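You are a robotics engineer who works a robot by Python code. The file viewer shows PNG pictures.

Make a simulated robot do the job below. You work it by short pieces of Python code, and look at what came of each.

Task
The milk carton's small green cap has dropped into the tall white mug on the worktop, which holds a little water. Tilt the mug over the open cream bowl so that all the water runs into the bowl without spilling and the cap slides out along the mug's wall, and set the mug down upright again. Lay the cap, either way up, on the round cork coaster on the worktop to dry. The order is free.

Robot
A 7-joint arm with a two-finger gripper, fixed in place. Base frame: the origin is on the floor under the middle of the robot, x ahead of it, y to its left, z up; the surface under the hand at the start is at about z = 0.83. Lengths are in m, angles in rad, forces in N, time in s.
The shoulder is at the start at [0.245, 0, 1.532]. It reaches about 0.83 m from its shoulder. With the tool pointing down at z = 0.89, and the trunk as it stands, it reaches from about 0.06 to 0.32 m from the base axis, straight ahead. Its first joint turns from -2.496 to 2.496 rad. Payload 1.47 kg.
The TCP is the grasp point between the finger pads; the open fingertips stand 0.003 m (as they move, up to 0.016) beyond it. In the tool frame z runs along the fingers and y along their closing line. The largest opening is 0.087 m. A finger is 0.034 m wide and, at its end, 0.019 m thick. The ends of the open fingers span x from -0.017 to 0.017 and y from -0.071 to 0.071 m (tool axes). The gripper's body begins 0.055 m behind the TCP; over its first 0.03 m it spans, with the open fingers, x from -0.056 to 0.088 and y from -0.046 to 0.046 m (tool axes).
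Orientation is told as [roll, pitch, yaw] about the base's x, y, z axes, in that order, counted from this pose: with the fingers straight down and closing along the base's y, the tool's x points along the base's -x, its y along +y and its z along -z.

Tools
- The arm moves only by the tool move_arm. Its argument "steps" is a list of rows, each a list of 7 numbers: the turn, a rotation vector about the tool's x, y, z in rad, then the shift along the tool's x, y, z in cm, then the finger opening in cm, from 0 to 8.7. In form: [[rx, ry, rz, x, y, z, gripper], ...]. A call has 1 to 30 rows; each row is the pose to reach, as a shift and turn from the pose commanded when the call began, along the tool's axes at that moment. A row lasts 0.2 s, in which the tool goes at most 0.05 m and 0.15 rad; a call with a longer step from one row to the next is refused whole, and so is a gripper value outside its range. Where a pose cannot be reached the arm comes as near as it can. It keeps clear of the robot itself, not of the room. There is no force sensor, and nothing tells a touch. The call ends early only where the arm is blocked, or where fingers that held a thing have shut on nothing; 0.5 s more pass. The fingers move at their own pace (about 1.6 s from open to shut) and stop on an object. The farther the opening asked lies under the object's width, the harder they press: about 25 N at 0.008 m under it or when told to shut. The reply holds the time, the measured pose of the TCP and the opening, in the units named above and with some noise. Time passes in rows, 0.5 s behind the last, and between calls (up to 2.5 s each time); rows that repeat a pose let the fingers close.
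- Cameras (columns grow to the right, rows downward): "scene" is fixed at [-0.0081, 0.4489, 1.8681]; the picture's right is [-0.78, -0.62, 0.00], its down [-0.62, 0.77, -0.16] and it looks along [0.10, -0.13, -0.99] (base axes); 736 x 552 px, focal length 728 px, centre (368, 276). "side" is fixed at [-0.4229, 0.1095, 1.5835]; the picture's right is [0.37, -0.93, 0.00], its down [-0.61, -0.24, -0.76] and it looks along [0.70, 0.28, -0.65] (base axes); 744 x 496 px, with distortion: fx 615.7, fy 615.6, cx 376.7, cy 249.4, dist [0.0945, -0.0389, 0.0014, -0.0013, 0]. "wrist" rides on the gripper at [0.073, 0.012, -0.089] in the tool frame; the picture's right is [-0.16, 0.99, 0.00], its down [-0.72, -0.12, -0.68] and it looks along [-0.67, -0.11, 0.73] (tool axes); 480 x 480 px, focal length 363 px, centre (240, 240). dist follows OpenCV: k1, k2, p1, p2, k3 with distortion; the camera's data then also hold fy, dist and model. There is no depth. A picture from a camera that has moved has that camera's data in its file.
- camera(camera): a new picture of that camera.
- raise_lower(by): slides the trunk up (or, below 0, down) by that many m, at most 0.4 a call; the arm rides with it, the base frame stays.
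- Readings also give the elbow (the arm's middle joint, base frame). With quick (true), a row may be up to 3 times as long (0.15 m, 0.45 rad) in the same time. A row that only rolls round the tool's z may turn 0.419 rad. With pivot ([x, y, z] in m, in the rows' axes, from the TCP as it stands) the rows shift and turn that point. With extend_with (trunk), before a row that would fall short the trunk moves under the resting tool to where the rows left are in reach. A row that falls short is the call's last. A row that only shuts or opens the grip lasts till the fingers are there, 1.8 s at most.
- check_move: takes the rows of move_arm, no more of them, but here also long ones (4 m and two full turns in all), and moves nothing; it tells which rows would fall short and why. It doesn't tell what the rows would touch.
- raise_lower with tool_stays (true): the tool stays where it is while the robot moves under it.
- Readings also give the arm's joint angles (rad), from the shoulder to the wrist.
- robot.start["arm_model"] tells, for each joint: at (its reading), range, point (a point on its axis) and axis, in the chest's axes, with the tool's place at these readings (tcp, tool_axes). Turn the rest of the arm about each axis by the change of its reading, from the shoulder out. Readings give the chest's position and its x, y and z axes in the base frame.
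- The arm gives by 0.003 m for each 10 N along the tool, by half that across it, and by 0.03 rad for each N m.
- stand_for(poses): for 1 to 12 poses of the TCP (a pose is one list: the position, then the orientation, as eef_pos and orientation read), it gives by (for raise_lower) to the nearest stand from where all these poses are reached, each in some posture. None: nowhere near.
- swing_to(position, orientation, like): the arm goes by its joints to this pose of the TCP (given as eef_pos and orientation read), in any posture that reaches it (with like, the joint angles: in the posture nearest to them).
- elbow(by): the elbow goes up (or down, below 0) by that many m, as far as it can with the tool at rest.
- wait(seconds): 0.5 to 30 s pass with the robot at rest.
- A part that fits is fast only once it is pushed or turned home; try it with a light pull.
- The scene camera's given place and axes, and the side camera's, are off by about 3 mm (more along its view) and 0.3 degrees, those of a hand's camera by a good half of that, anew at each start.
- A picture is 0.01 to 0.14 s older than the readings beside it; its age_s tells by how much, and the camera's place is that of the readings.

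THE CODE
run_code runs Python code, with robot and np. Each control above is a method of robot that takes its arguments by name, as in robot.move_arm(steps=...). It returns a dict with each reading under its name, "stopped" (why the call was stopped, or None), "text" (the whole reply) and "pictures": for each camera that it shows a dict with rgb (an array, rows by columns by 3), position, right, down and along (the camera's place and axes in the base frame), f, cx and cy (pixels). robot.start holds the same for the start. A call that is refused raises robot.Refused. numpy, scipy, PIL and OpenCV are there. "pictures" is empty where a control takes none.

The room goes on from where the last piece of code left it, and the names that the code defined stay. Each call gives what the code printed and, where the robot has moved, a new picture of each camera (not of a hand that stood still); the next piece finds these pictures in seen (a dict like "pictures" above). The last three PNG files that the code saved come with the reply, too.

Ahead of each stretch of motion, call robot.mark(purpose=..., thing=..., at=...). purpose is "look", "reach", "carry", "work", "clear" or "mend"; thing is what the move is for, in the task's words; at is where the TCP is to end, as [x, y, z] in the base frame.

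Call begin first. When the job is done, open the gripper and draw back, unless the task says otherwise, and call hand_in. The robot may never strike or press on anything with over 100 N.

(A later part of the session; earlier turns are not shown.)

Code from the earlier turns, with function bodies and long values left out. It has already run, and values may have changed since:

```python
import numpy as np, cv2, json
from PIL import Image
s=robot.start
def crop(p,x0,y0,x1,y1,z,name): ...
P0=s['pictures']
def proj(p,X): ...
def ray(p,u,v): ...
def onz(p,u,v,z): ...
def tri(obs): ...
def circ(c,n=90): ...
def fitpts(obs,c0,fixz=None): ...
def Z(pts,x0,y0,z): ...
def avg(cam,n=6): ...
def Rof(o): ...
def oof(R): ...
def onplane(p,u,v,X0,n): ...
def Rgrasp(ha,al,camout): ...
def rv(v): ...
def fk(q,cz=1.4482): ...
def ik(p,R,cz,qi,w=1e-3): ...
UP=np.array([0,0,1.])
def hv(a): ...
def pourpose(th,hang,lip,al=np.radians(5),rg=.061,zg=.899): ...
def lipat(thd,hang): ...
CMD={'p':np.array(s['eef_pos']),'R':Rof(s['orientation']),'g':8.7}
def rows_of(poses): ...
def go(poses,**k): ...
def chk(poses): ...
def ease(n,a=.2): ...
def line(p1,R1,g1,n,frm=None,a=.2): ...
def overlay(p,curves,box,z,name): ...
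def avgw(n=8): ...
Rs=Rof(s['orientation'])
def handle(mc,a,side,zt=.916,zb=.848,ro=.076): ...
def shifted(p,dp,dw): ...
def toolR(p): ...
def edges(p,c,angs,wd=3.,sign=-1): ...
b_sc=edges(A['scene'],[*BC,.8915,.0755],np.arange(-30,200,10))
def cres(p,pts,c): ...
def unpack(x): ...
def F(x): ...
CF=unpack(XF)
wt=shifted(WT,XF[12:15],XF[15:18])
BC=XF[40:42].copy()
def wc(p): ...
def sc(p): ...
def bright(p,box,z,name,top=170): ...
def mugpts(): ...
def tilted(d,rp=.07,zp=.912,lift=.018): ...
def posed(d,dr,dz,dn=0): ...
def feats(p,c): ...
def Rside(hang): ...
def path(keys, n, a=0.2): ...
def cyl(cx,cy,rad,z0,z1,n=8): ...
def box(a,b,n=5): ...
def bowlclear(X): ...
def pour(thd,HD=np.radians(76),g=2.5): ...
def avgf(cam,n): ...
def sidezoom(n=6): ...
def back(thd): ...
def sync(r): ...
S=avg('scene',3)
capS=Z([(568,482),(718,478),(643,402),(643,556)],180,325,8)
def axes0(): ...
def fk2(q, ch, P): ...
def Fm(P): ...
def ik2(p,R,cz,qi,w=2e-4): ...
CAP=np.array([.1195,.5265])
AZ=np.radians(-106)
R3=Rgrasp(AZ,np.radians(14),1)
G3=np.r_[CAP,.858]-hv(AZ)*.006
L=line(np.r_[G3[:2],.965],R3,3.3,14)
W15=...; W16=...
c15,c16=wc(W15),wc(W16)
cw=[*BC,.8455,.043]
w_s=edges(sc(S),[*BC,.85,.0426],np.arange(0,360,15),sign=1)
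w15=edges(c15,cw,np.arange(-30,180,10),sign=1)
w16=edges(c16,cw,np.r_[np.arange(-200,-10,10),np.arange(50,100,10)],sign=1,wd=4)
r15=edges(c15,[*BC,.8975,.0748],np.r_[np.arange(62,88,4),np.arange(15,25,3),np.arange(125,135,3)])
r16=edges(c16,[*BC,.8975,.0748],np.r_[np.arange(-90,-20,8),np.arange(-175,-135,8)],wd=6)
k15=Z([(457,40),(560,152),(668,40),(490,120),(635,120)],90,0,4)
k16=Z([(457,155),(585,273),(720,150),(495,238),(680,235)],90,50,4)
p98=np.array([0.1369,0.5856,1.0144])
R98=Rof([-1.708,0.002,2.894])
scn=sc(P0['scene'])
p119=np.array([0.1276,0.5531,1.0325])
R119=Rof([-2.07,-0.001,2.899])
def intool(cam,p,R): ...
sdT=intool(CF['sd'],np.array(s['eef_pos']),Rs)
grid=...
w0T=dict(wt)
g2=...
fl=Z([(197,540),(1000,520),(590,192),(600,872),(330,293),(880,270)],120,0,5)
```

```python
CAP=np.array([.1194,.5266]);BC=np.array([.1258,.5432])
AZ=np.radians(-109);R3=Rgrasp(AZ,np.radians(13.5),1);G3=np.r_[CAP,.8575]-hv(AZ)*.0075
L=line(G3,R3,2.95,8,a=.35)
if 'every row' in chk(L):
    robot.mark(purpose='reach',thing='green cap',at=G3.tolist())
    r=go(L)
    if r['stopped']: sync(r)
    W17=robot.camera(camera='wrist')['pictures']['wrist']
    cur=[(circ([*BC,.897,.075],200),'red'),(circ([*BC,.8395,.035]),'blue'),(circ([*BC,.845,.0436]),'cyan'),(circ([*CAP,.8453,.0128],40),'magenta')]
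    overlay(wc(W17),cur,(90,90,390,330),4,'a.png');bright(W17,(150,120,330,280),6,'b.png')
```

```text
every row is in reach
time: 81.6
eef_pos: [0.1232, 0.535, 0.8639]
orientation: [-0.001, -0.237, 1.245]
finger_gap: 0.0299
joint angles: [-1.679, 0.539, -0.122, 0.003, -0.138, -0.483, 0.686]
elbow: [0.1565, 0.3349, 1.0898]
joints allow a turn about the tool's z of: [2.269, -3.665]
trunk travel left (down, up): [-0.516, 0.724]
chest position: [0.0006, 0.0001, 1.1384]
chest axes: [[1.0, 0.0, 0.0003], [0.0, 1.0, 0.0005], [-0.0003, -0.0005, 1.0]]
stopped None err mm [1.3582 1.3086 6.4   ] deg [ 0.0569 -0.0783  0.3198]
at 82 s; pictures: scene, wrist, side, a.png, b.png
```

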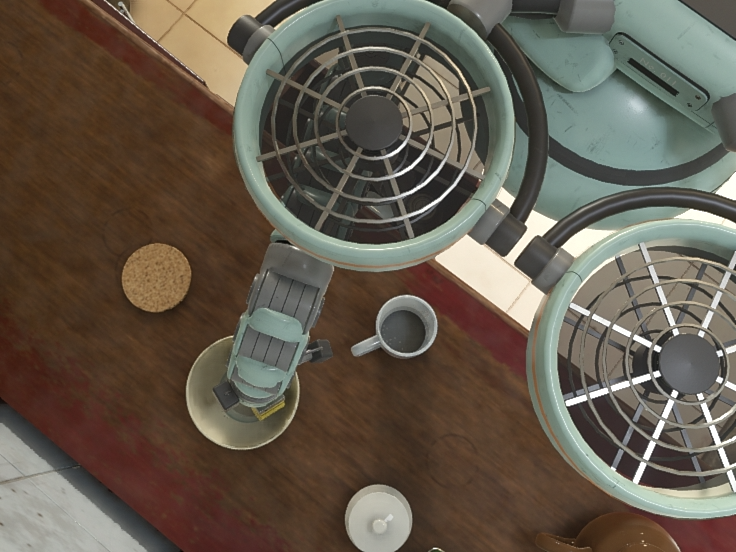

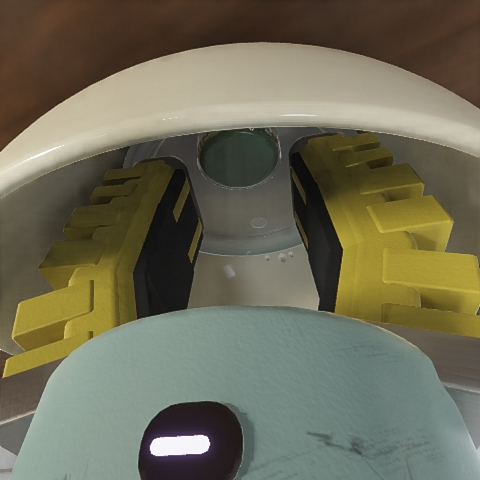

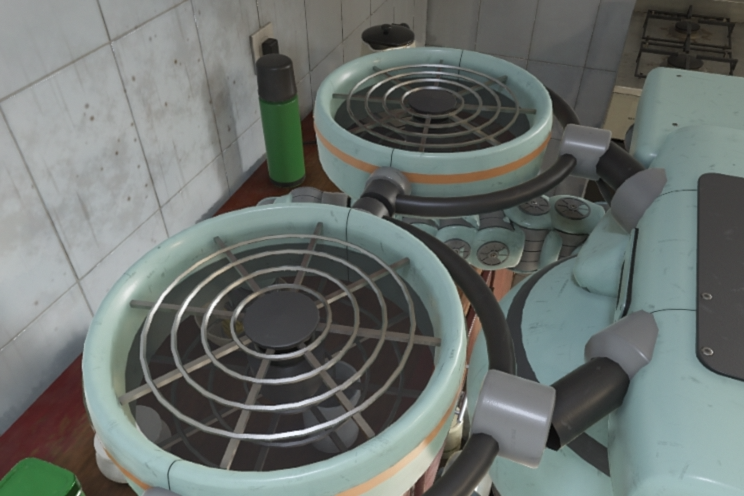

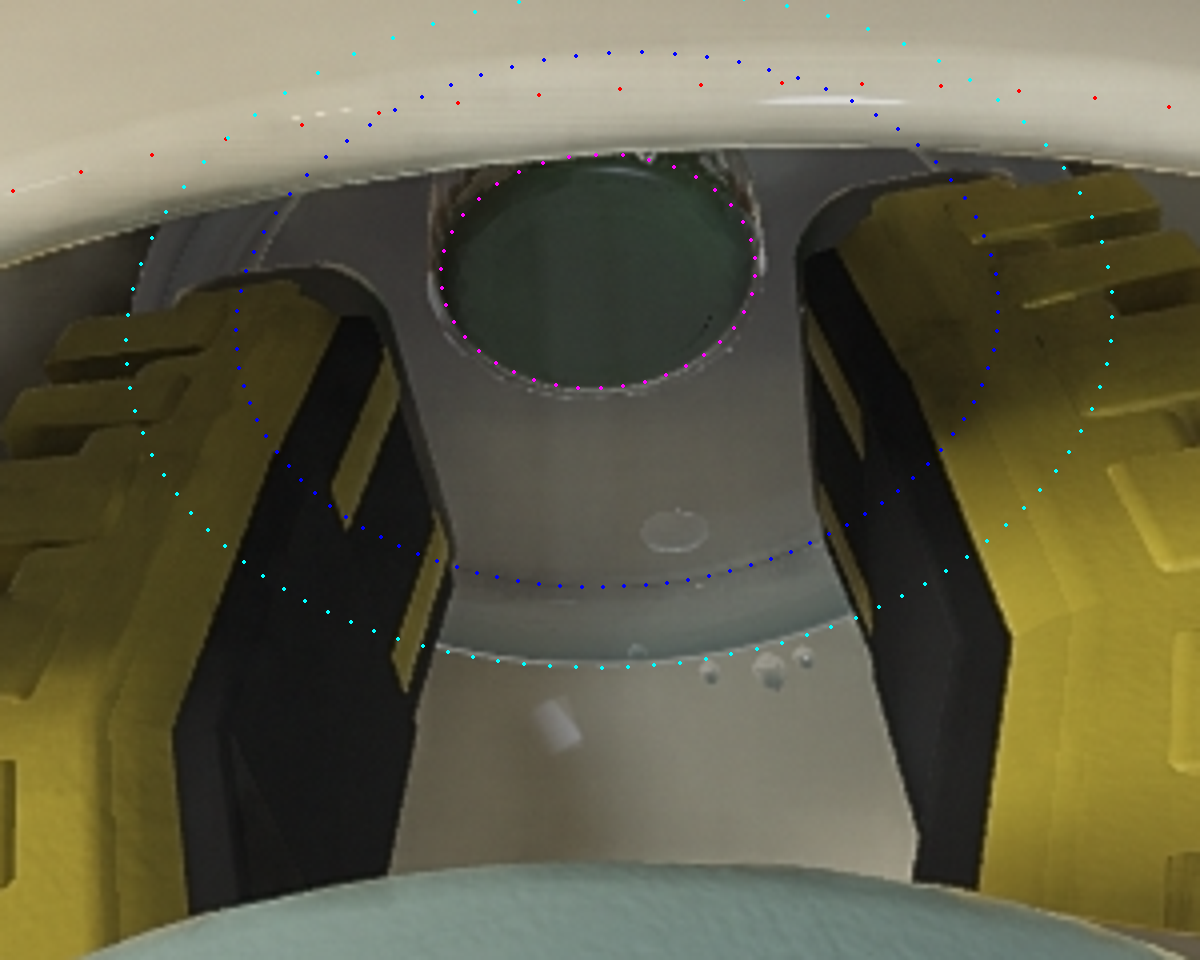

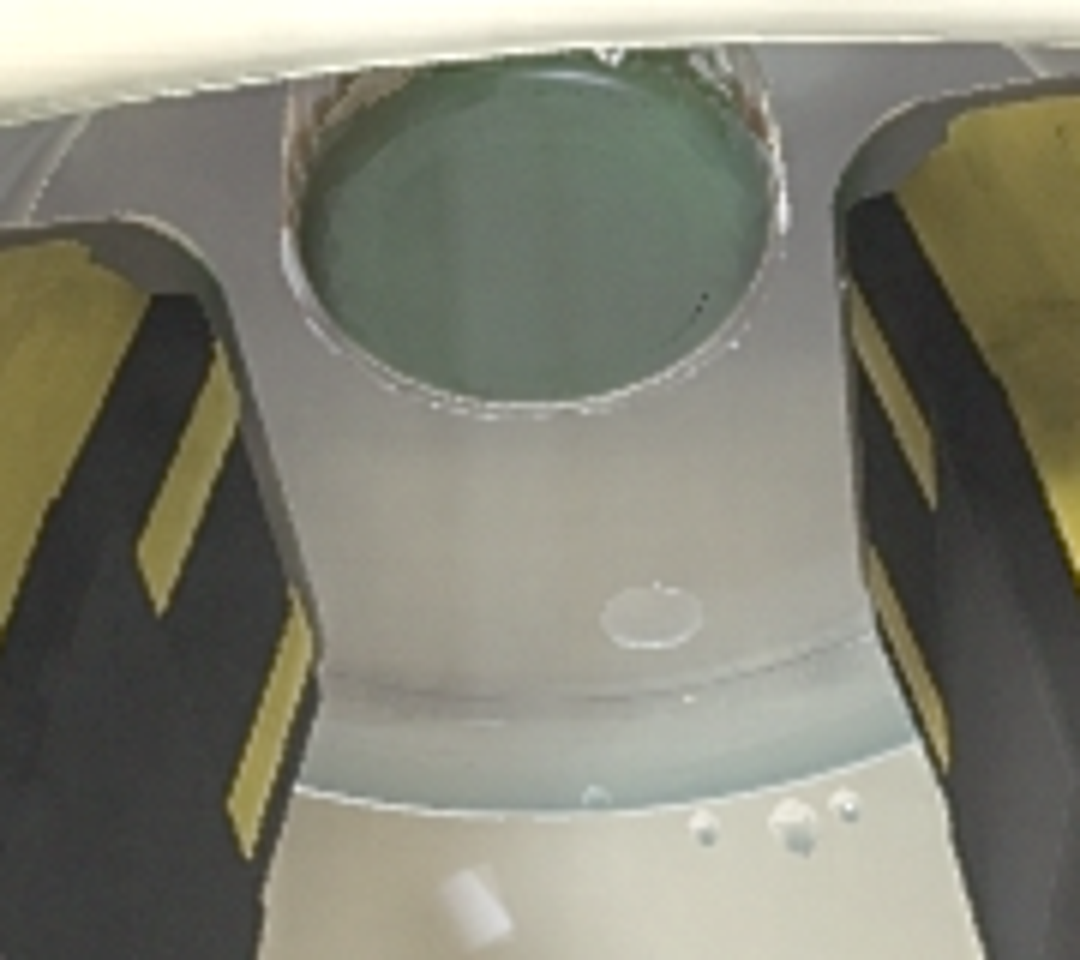

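```python
Pd=np.r_[G3[:2],.8585]+hv(AZ)*.001
robot.mark(purpose='mend',thing='green cap',at=Pd.tolist())
Pu=np.r_[Pd[:2],.867]
L=[(np.r_[Pd[:2],.863],R3,2.95),(Pu,R3,2.95),(Pu,R3,0.)]+line(Pd,R3,0.,4,frm=(Pu,R3,0.),a=.4)
r=go(L)
if r['stopped']: sync(r)
W18=robot.camera(camera='wrist')['pictures']['wrist']
overlay(wc(W18),cur,(90,90,390,330),4,'a.png');bright(W18,(150,110,330,270),6,'b.png',140)
```

```text
time: 82.6
eef_pos: [0.1234, 0.5324, 0.8689]
orientation: [0.0, -0.234, 1.238]
finger_gap: 0.028
joint angles: [-1.714, 0.515, -0.098, 0.045, -0.148, -0.515, 0.661]
elbow: [0.1547, 0.332, 1.0862]
joints allow a turn about the tool's z of: [1.571, -3.665]
trunk travel left (down, up): [-0.517, 0.723]
chest position: [-0.0005, 0.001, 1.1413]
chest axes: [[1.0, 0.0, 0.0001], [0.0, 1.0, 0.0], [-0.0001, 0.0, 1.0]]
stopped in row 2: the held thing left the tool; the commanded pose is now the measured one
stopped stopped in row 2: the held thing left the tool; the commanded pose is now the measured one err mm [ 1.8838 -0.3459 10.4   ] deg [-0.0877  0.0303 -0.0678]
at 83 s; pictures: scene, wrist, side, a.png, b.png
```

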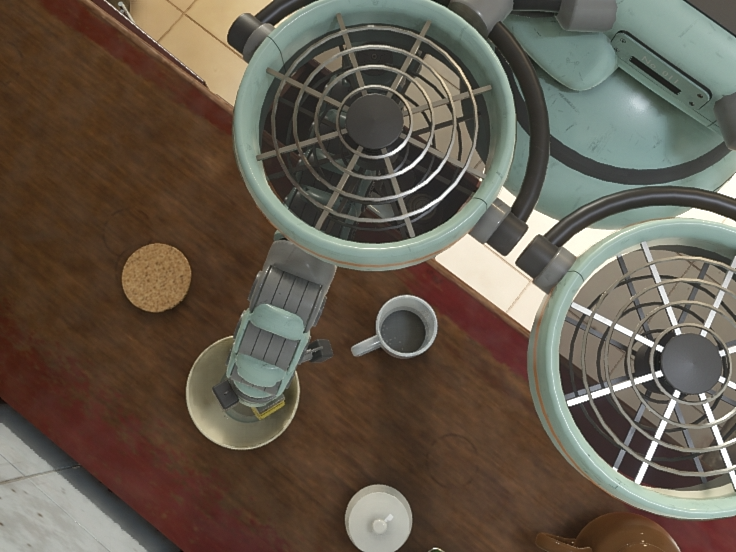

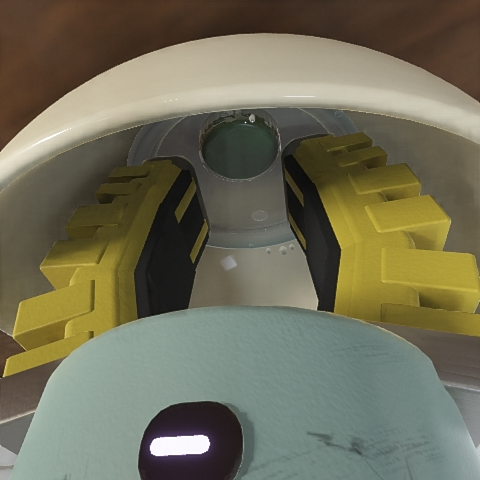

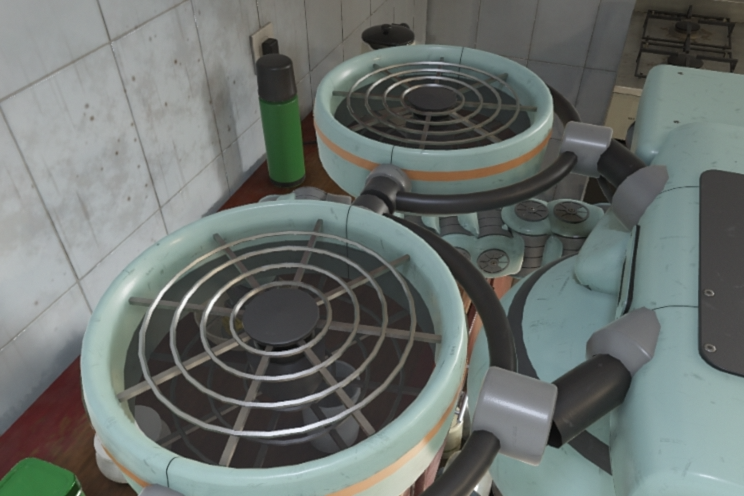

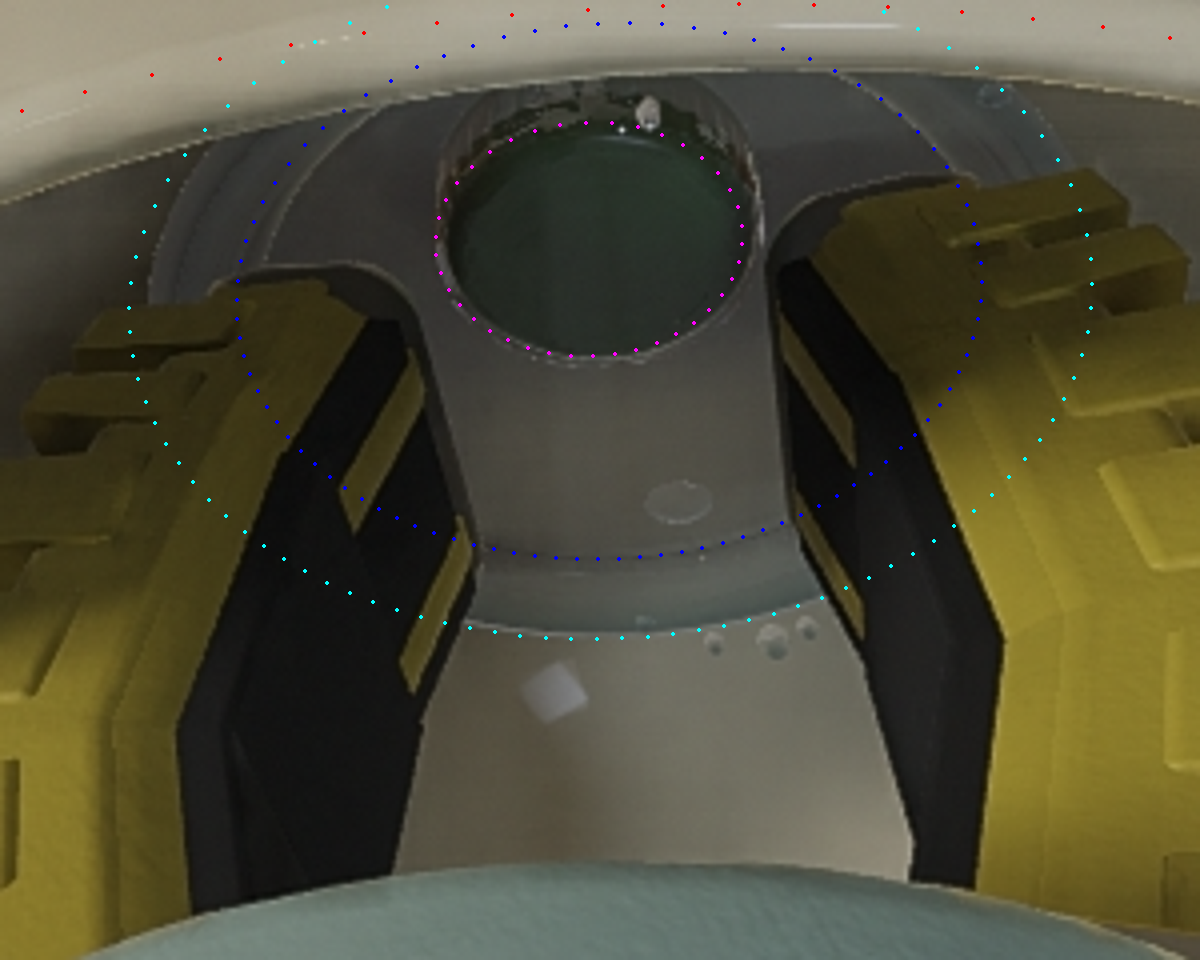

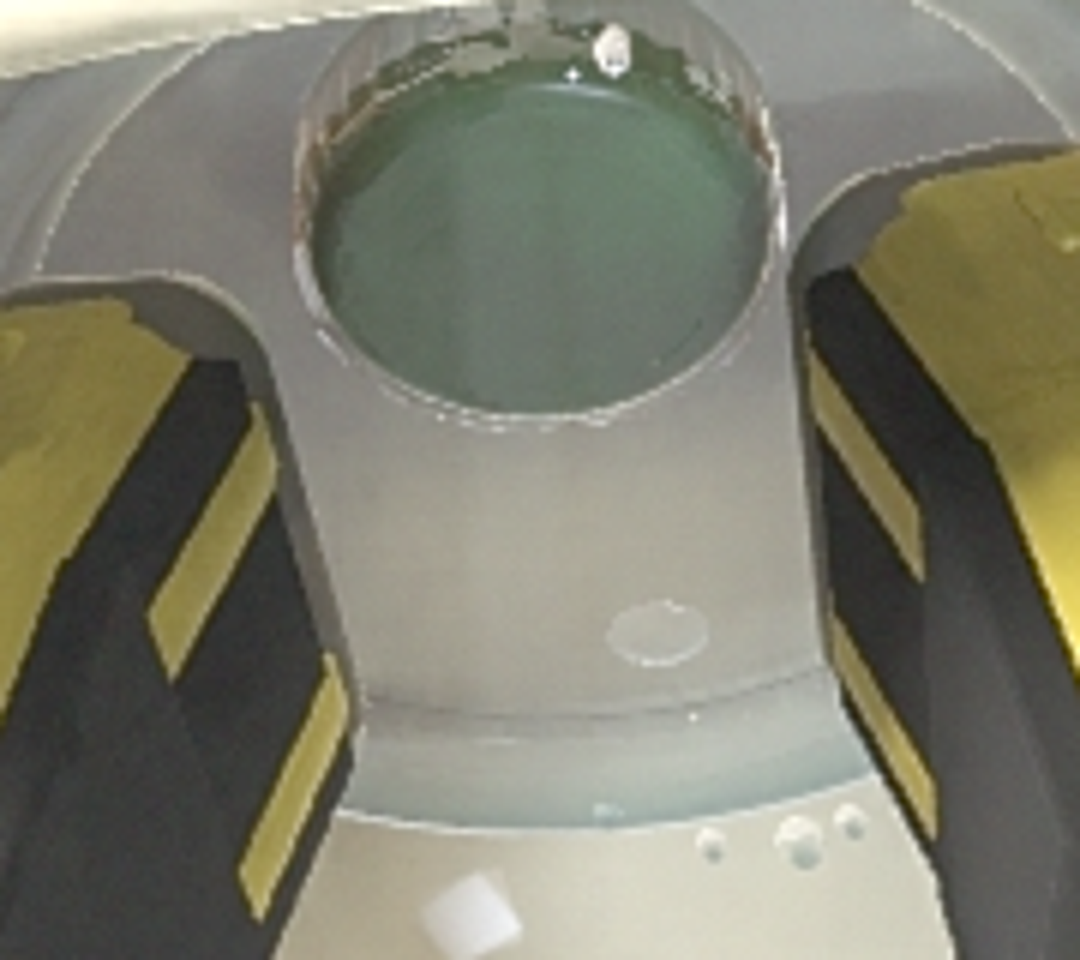

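```python
Pu=CMD['p'].copy();Ru=CMD['R'].copy()
L=[(Pu,Ru,0.)]+line(Pd,R3,0.,4,frm=(Pu,Ru,0.),a=.4)
r=go(L)
if r['stopped']: sync(r)
W18=robot.camera(camera='wrist')['pictures']['wrist']
overlay(wc(W18),cur,(90,90,390,330),4,'a.png');bright(W18,(150,110,330,270),6,'b.png',140)
```

```text
time: 84.5
eef_pos: [0.1222, 0.5337, 0.8642]
orientation: [-0.002, -0.234, 1.238]
finger_gap: 0.0
joint angles: [-1.808, 0.515, -0.035, 0.038, -0.141, -0.504, 0.634]
elbow: [0.1513, 0.3281, 1.0822]
joints allow a turn about the tool's z of: [2.269, -3.665]
trunk travel left (down, up): [-0.517, 0.723]
chest position: [-0.0, 0.0013, 1.1417]
chest axes: [[1.0, -0.0002, 0.0007], [0.0002, 1.0, 0.0004], [-0.0007, -0.0004, 1.0]]
stopped None err mm [0.6838 0.9541 5.7   ] deg [-0.1241 -0.0751 -0.0945]
at 85 s; pictures: scene, wrist, side, a.png, b.png
```

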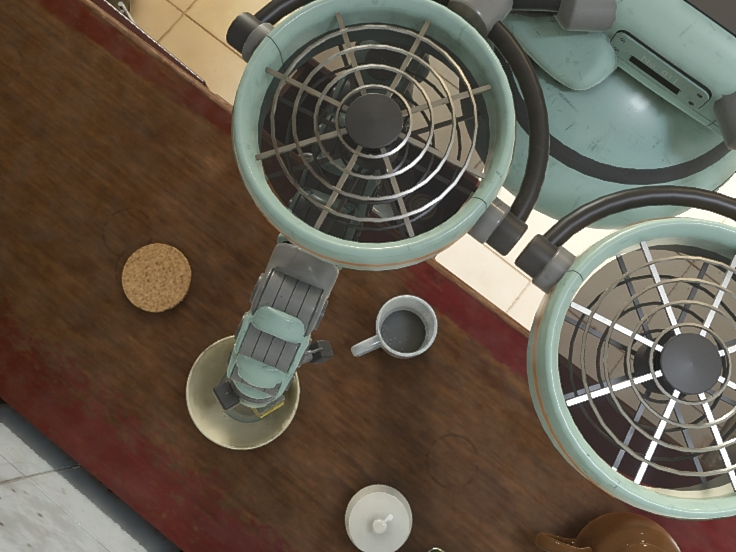

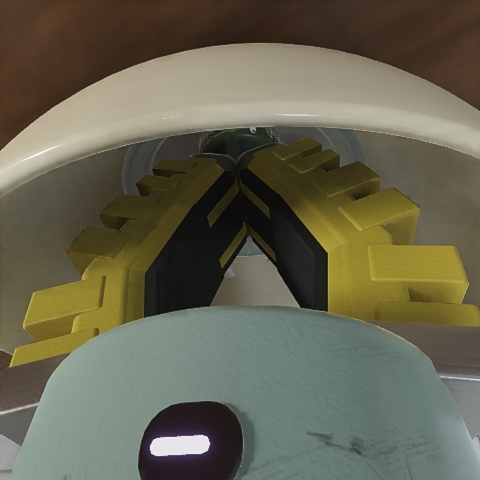

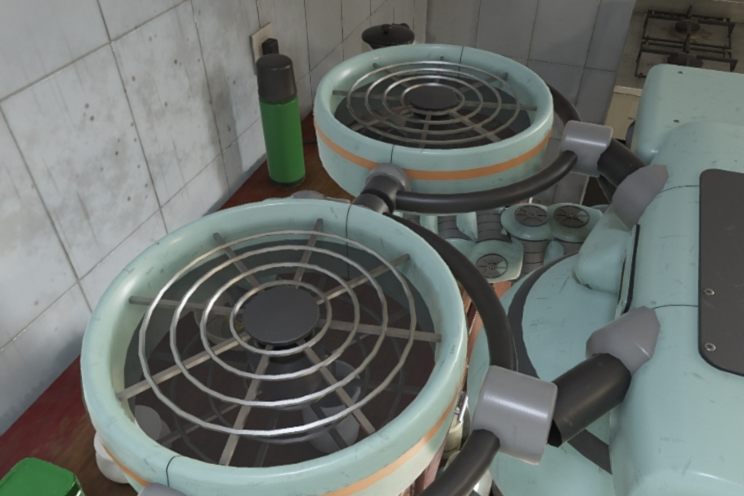

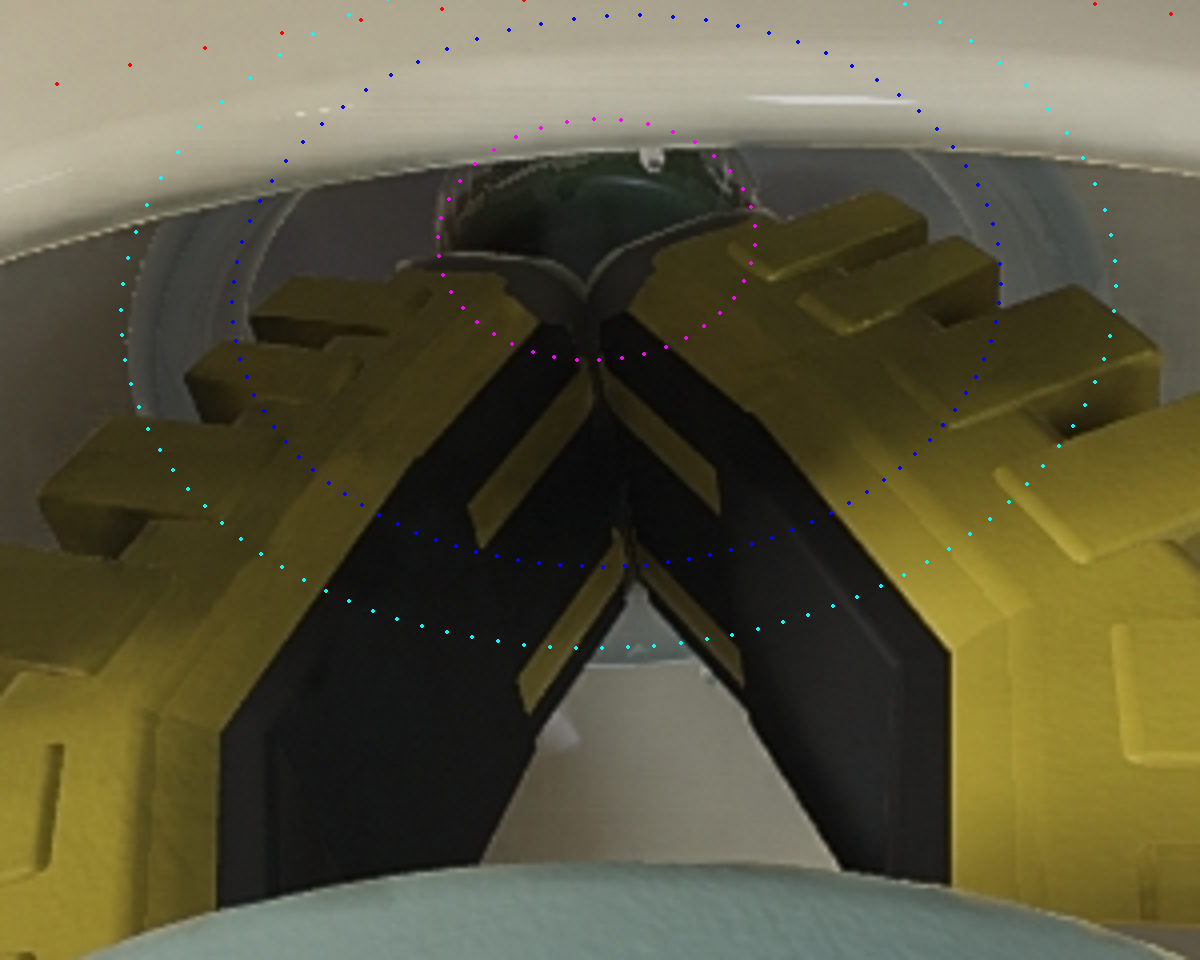

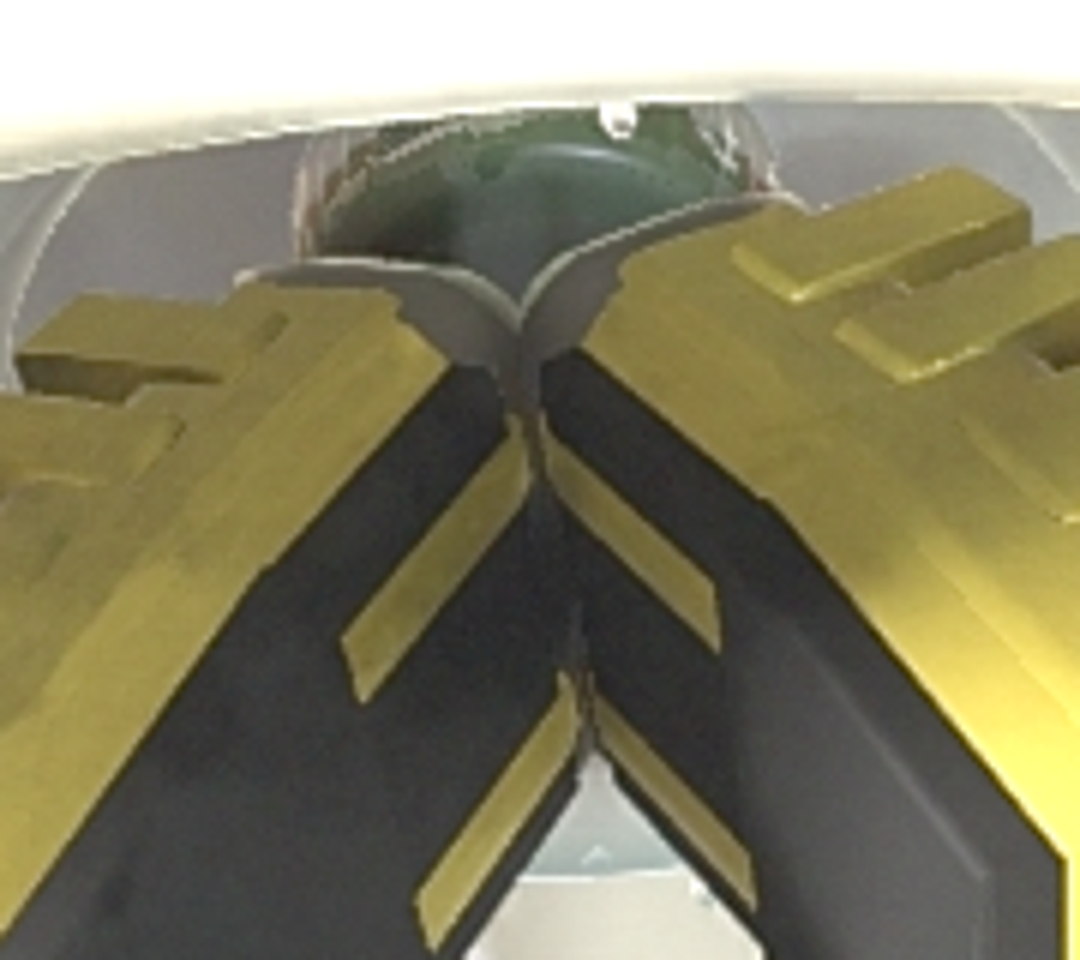

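```python
W19=robot.camera(camera='wrist')['pictures']['wrist']
for W in (W16,W17,W18,seen['wrist'],W19):
    R=toolR(W);print(W['position'],W['position']-R@[.073,.012,-.089],oof(R),W['age_s'])
d=np.dstack([W17['rgb'].mean(2),W19['rgb'].mean(2),W19['rgb'].mean(2)])
Image.fromarray((np.clip(d/200,0,1)**.7*255).astype(np.uint8)[:330]).resize((1440,990),Image.BICUBIC).save('a.png')
S=avg('scene',2);overlay(sc(S),[(circ([*BC,.897,.075],100),'red')],(170,290,390,460),6,'b.png')
p,R=np.array(r['eef_pos']),Rof(r['orientation'])
print(((circ([*BC,.897,.073],16)-p)@R).round(3))
```

```text
[0.0833 0.445  0.9718] [0.1207 0.5301 0.9029] [-0.0047 -0.2415  1.2908] 0.031
[0.0807 0.4493 0.9324] [0.1218 0.5322 0.8628] [-0.0015 -0.2345  1.2424] 0.023
[0.0813 0.4514 0.9338] [0.1227 0.5341 0.8642] [-0.003 -0.234  1.24 ] 0.03
[0.0813 0.4514 0.9338] [0.1227 0.5341 0.8642] [-0.003 -0.234  1.24 ] 0.03
[0.0813 0.4514 0.9338] [0.1227 0.5341 0.8642] [-0.003 -0.234  1.24 ] 0.03
[[-0.041 -0.069 -0.024]
 [-0.065 -0.055 -0.018]
 [-0.081 -0.032 -0.014]
 [-0.088 -0.005 -0.013]
 [-0.085  0.024 -0.014]
 [-0.071  0.048 -0.017]
 [-0.049  0.065 -0.022]
 [-0.022  0.073 -0.029]
 [ 0.006  0.069 -0.035]
 [ 0.03   0.054 -0.041]
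 [ 0.046  0.032 -0.045]
 [ 0.053  0.004 -0.046]
 [ 0.05  -0.024 -0.046]
 [ 0.036 -0.049 -0.042]
 [ 0.014 -0.066 -0.037]
 [-0.013 -0.073 -0.03 ]]
at 85 s; pictures: a.png, b.png
```

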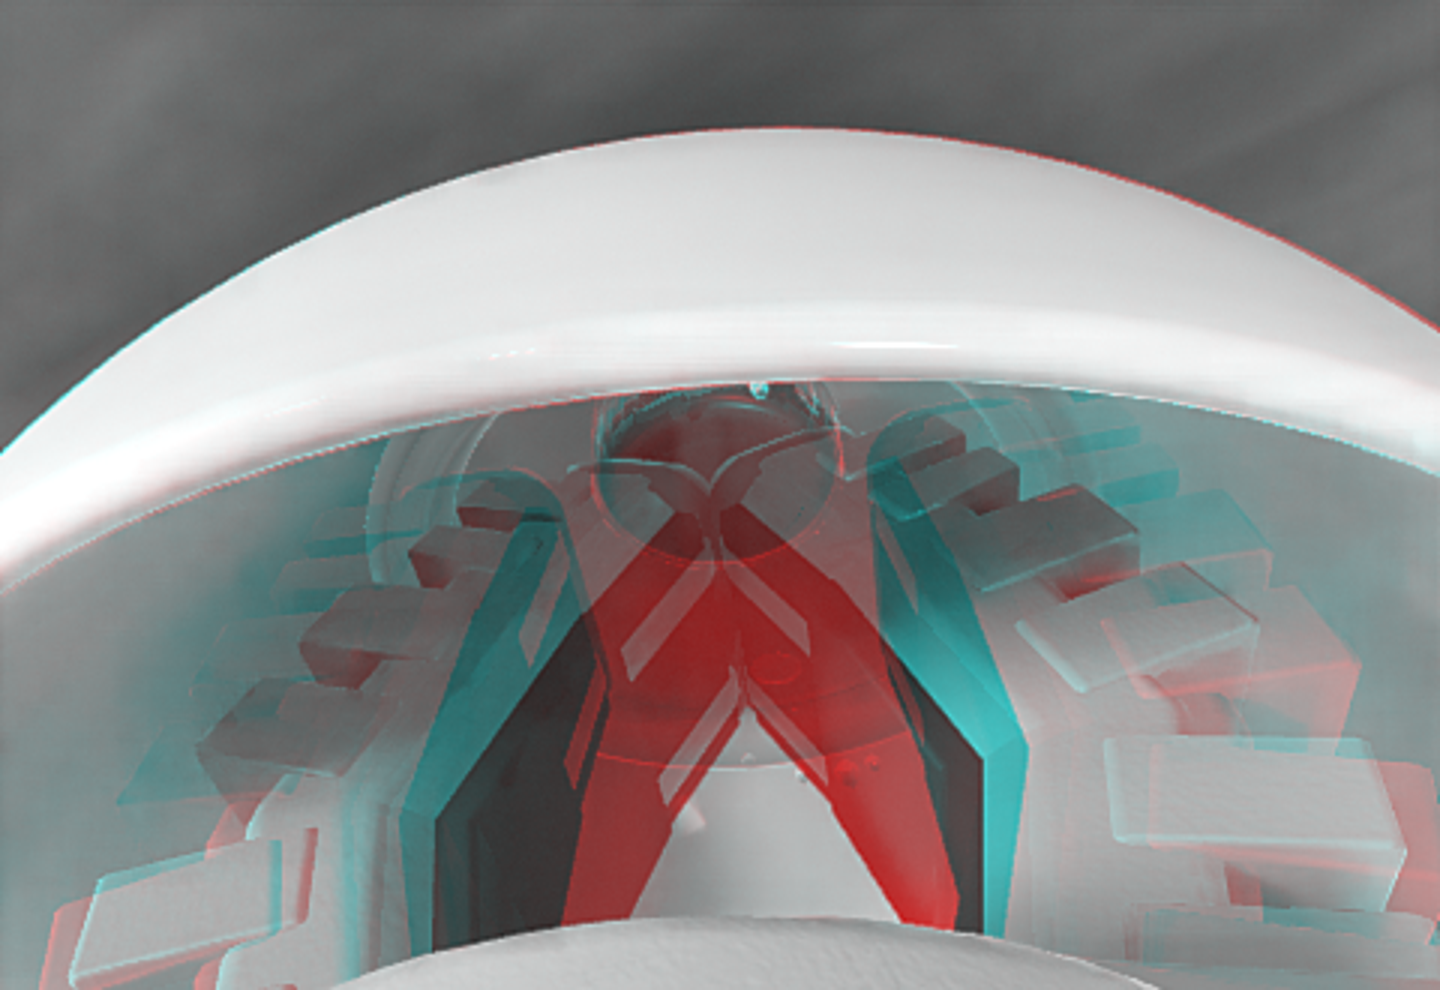

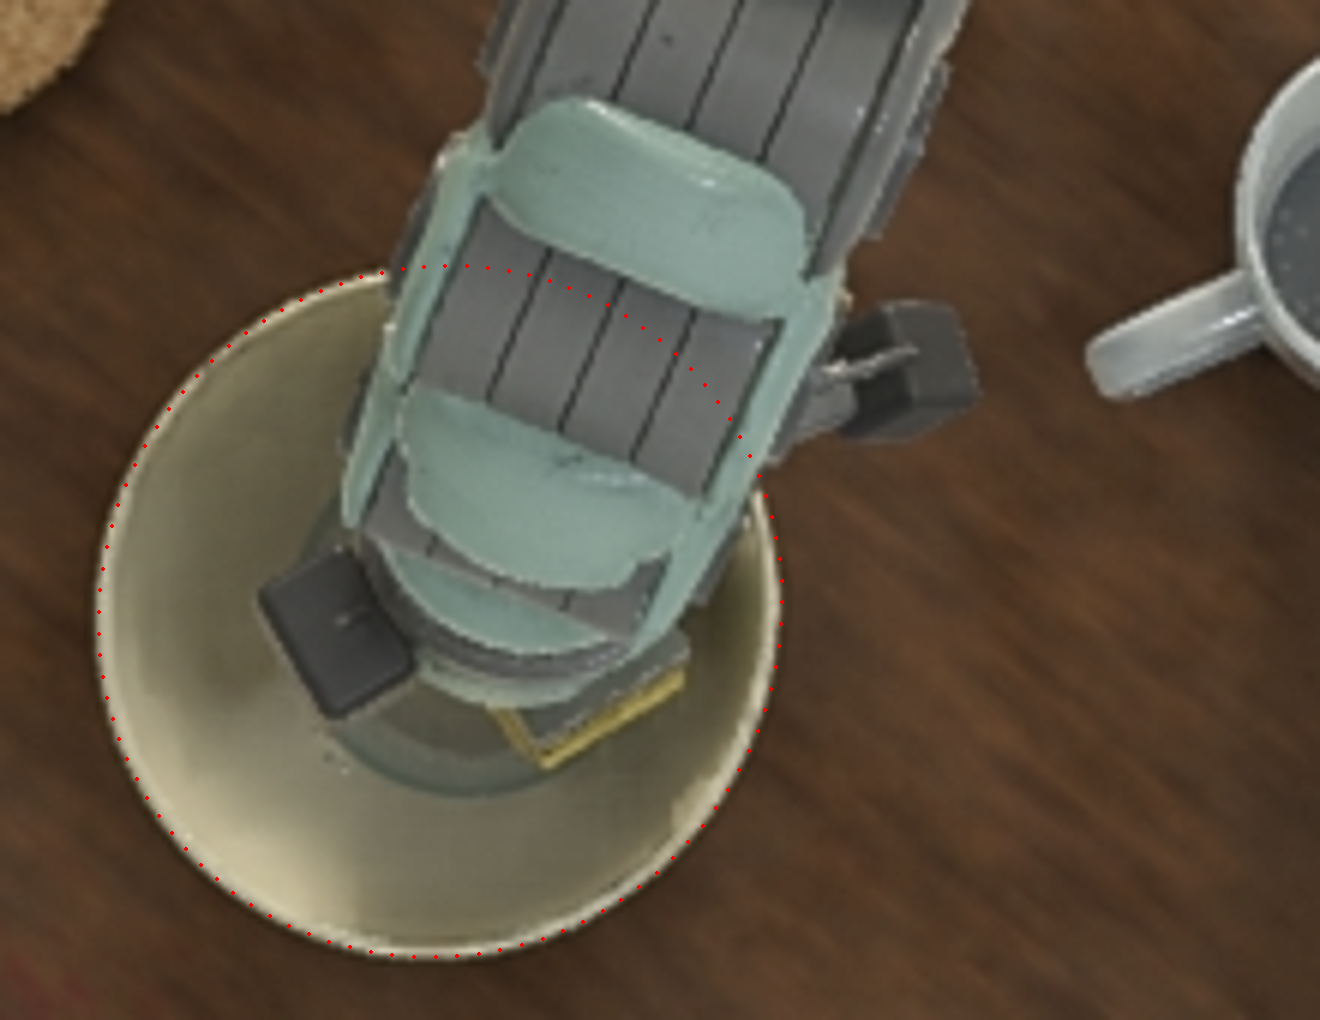

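```python
AZ2=np.radians(-88);AL2=np.radians(19)
CT_=np.array([.0125,0,.0143])       # cap's top centre in the tool
c_start=np.r_[Pd[:2],.8615]+R3@CT_
print('cap under tool',np.array(r['eef_pos'])+R3@CT_)
c_end=np.r_[BC,c_start[2]]+hv(AZ2)*.002
L=[(c_start-R3@CT_,R3,0.)]
for t in ease(10,.3):
    R=Rgrasp(AZ+(AZ2-AZ)*t,np.radians(13.5)+(AL2-np.radians(13.5))*t,1)
    L.append((c_start+(c_end-c_start)*t+UP*.0004*t-R@CT_,R,0.))
print(L[-1][0])
if 'every row' in chk(L):
    robot.mark(purpose='work',thing='green cap',at=L[-1][0].tolist())
    r=go(L)
    if r['stopped']: sync(r)
    W20=robot.camera(camera='wrist')['pictures']['wrist']
    cur[3]=(circ([*c_end[:2],.8453,.0128],40),'magenta')
    overlay(wc(W20),cur,(90,60,390,300),4,'a.png');bright(W20,(150,90,330,250),6,'b.png',140)
    S=avg('scene',2);overlay(sc(S),[(circ([*BC,.897,.075],100),'red')],(170,290,390,460),4,'c.png')
```

```text
cap under tool [0.1193 0.5254 0.8474]
[0.1256 0.5484 0.8627]
every row is in reach
time: 86.9
eef_pos: [0.124, 0.5501, 0.8657]
orientation: [0.001, -0.33, 1.604]
finger_gap: 0.0
joint angles: [-1.669, 0.45, -0.106, 0.136, -0.133, -0.525, 0.243]
elbow: [0.1701, 0.3208, 1.0468]
joints allow a turn about the tool's z of: [2.443, -3.316]
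trunk travel left (down, up): [-0.517, 0.723]
chest position: [-0.0006, 0.0011, 1.1415]
chest axes: [[1.0, 0.0, 0.0], [0.0, 1.0, 0.0001], [0.0, -0.0001, 1.0]]
stopped None err mm [-1.6198  1.7398  3.0324] deg [-0.0942  0.051  -0.079 ]
at 87 s; pictures: scene, wrist, side, a.png, b.png, c.png
```

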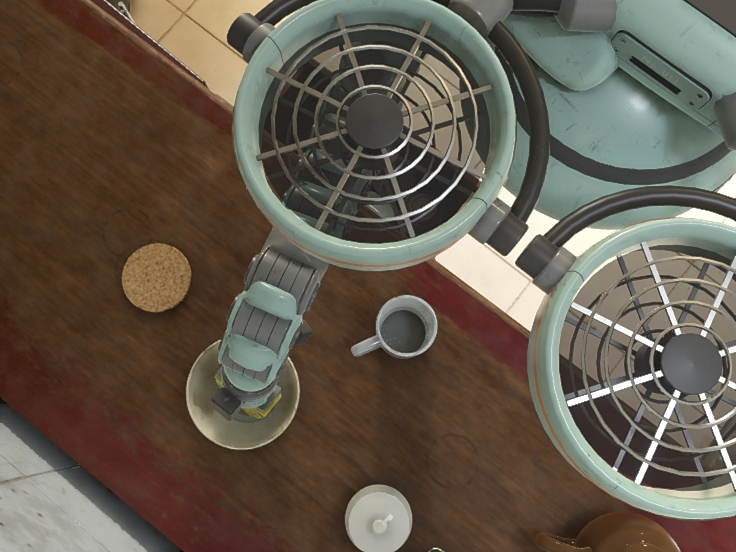

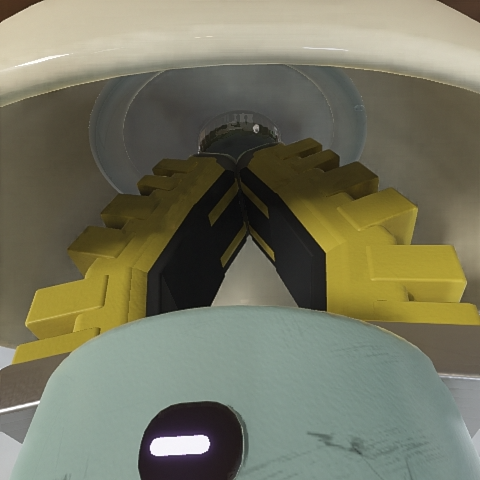

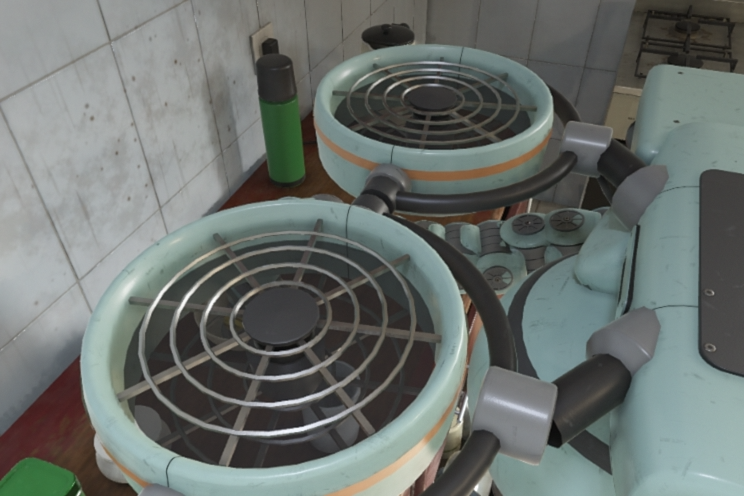

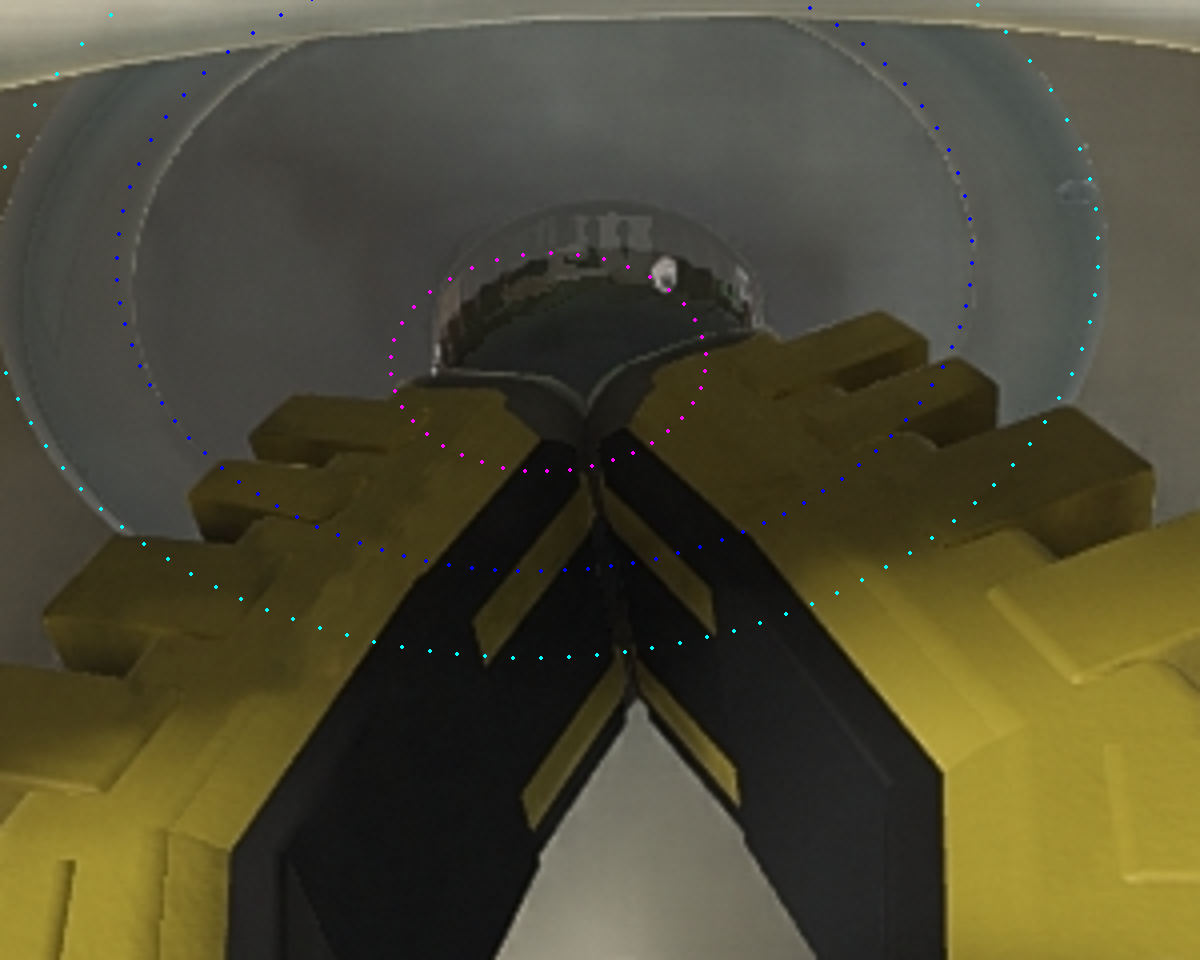

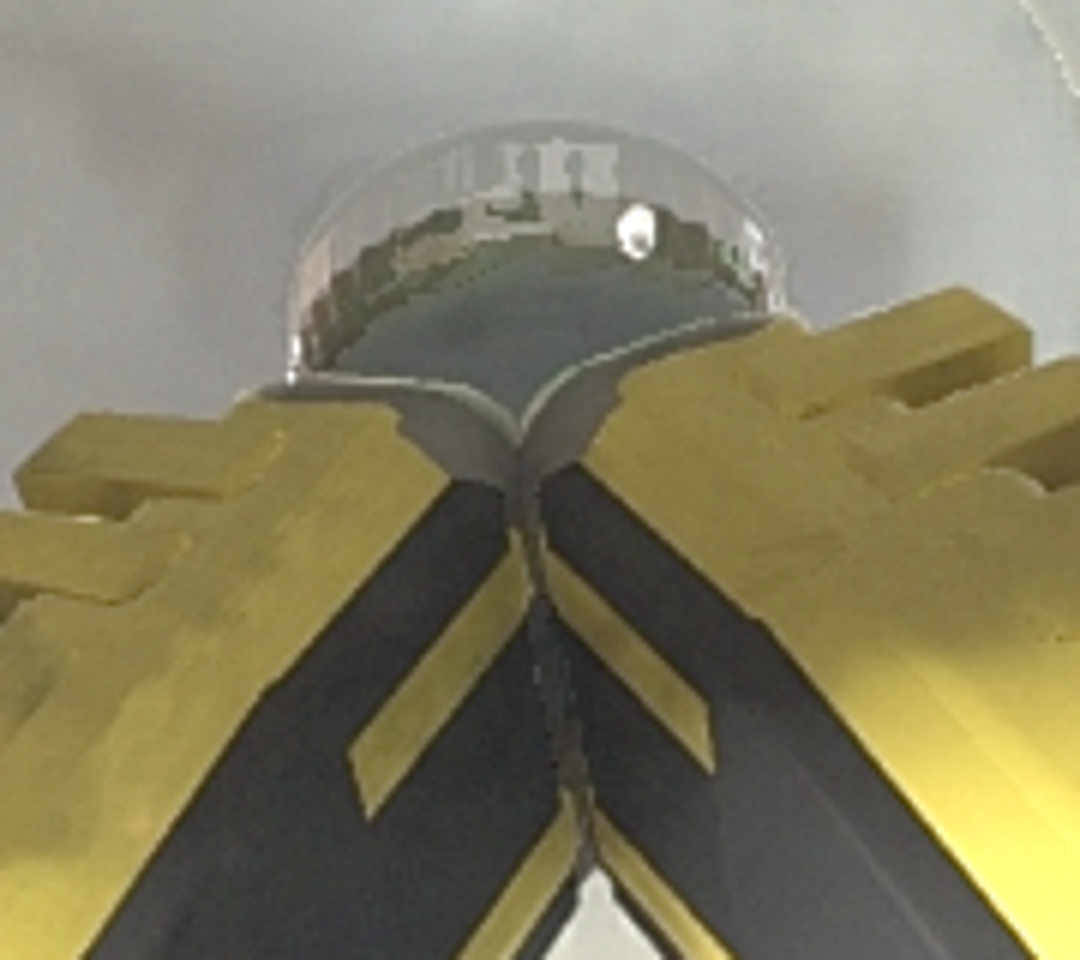

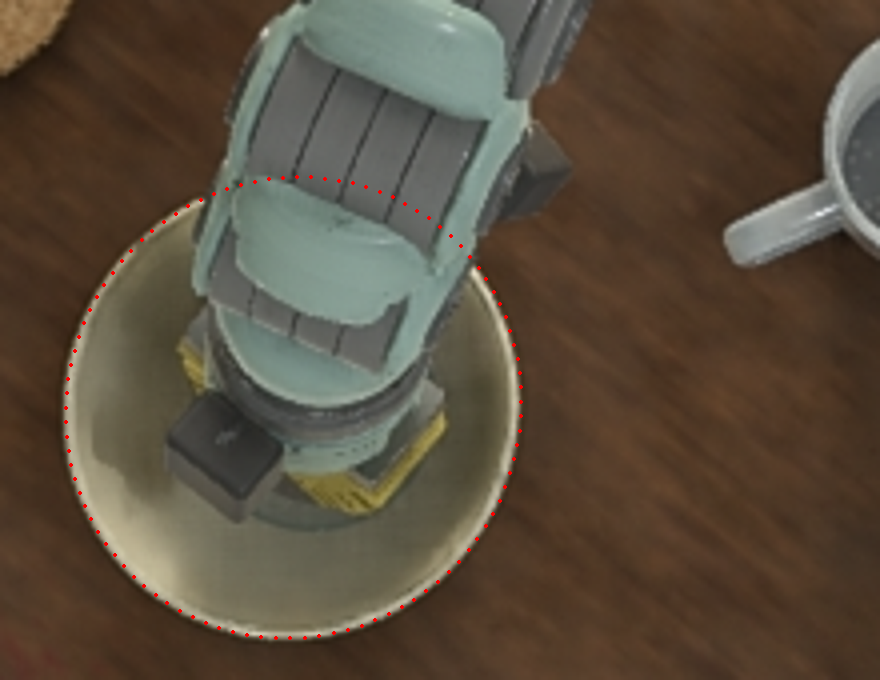

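```python
R4=CMD['R'].copy();Pu=np.r_[CMD['p'][:2],.870]+np.array([-.001,0,0])
robot.mark(purpose='reach',thing='green cap',at=[float(Pu[0]),float(Pu[1]),.856])
r=go([(Pu-UP*.003,R4,0.),(Pu,R4,0.),(Pu,R4,3.1)])
if r['stopped']: sync(r)
W21=robot.camera(camera='wrist')['pictures']['wrist']
overlay(wc(W21),cur,(90,60,390,300),4,'a.png');bright(W21,(150,90,330,250),6,'b.png',140)
```

```text
time: 88.1
eef_pos: [0.1231, 0.5491, 0.8685]
orientation: [-0.001, -0.33, 1.606]
finger_gap: 0.0329
joint angles: [-1.665, 0.454, -0.11, 0.136, -0.131, -0.529, 0.241]
elbow: [0.1677, 0.3264, 1.0518]
joints allow a turn about the tool's z of: [2.269, -3.316]
trunk travel left (down, up): [-0.517, 0.723]
chest position: [-0.0006, 0.001, 1.1415]
chest axes: [[1.0, 0.0, 0.0], [0.0, 1.0, 0.0], [0.0, 0.0, 1.0]]
stopped None err mm [-1.5198  0.7398 -1.5   ] deg [-0.0904 -0.0574 -0.0016]
at 88 s; pictures: scene, wrist, side, a.png, b.png
```

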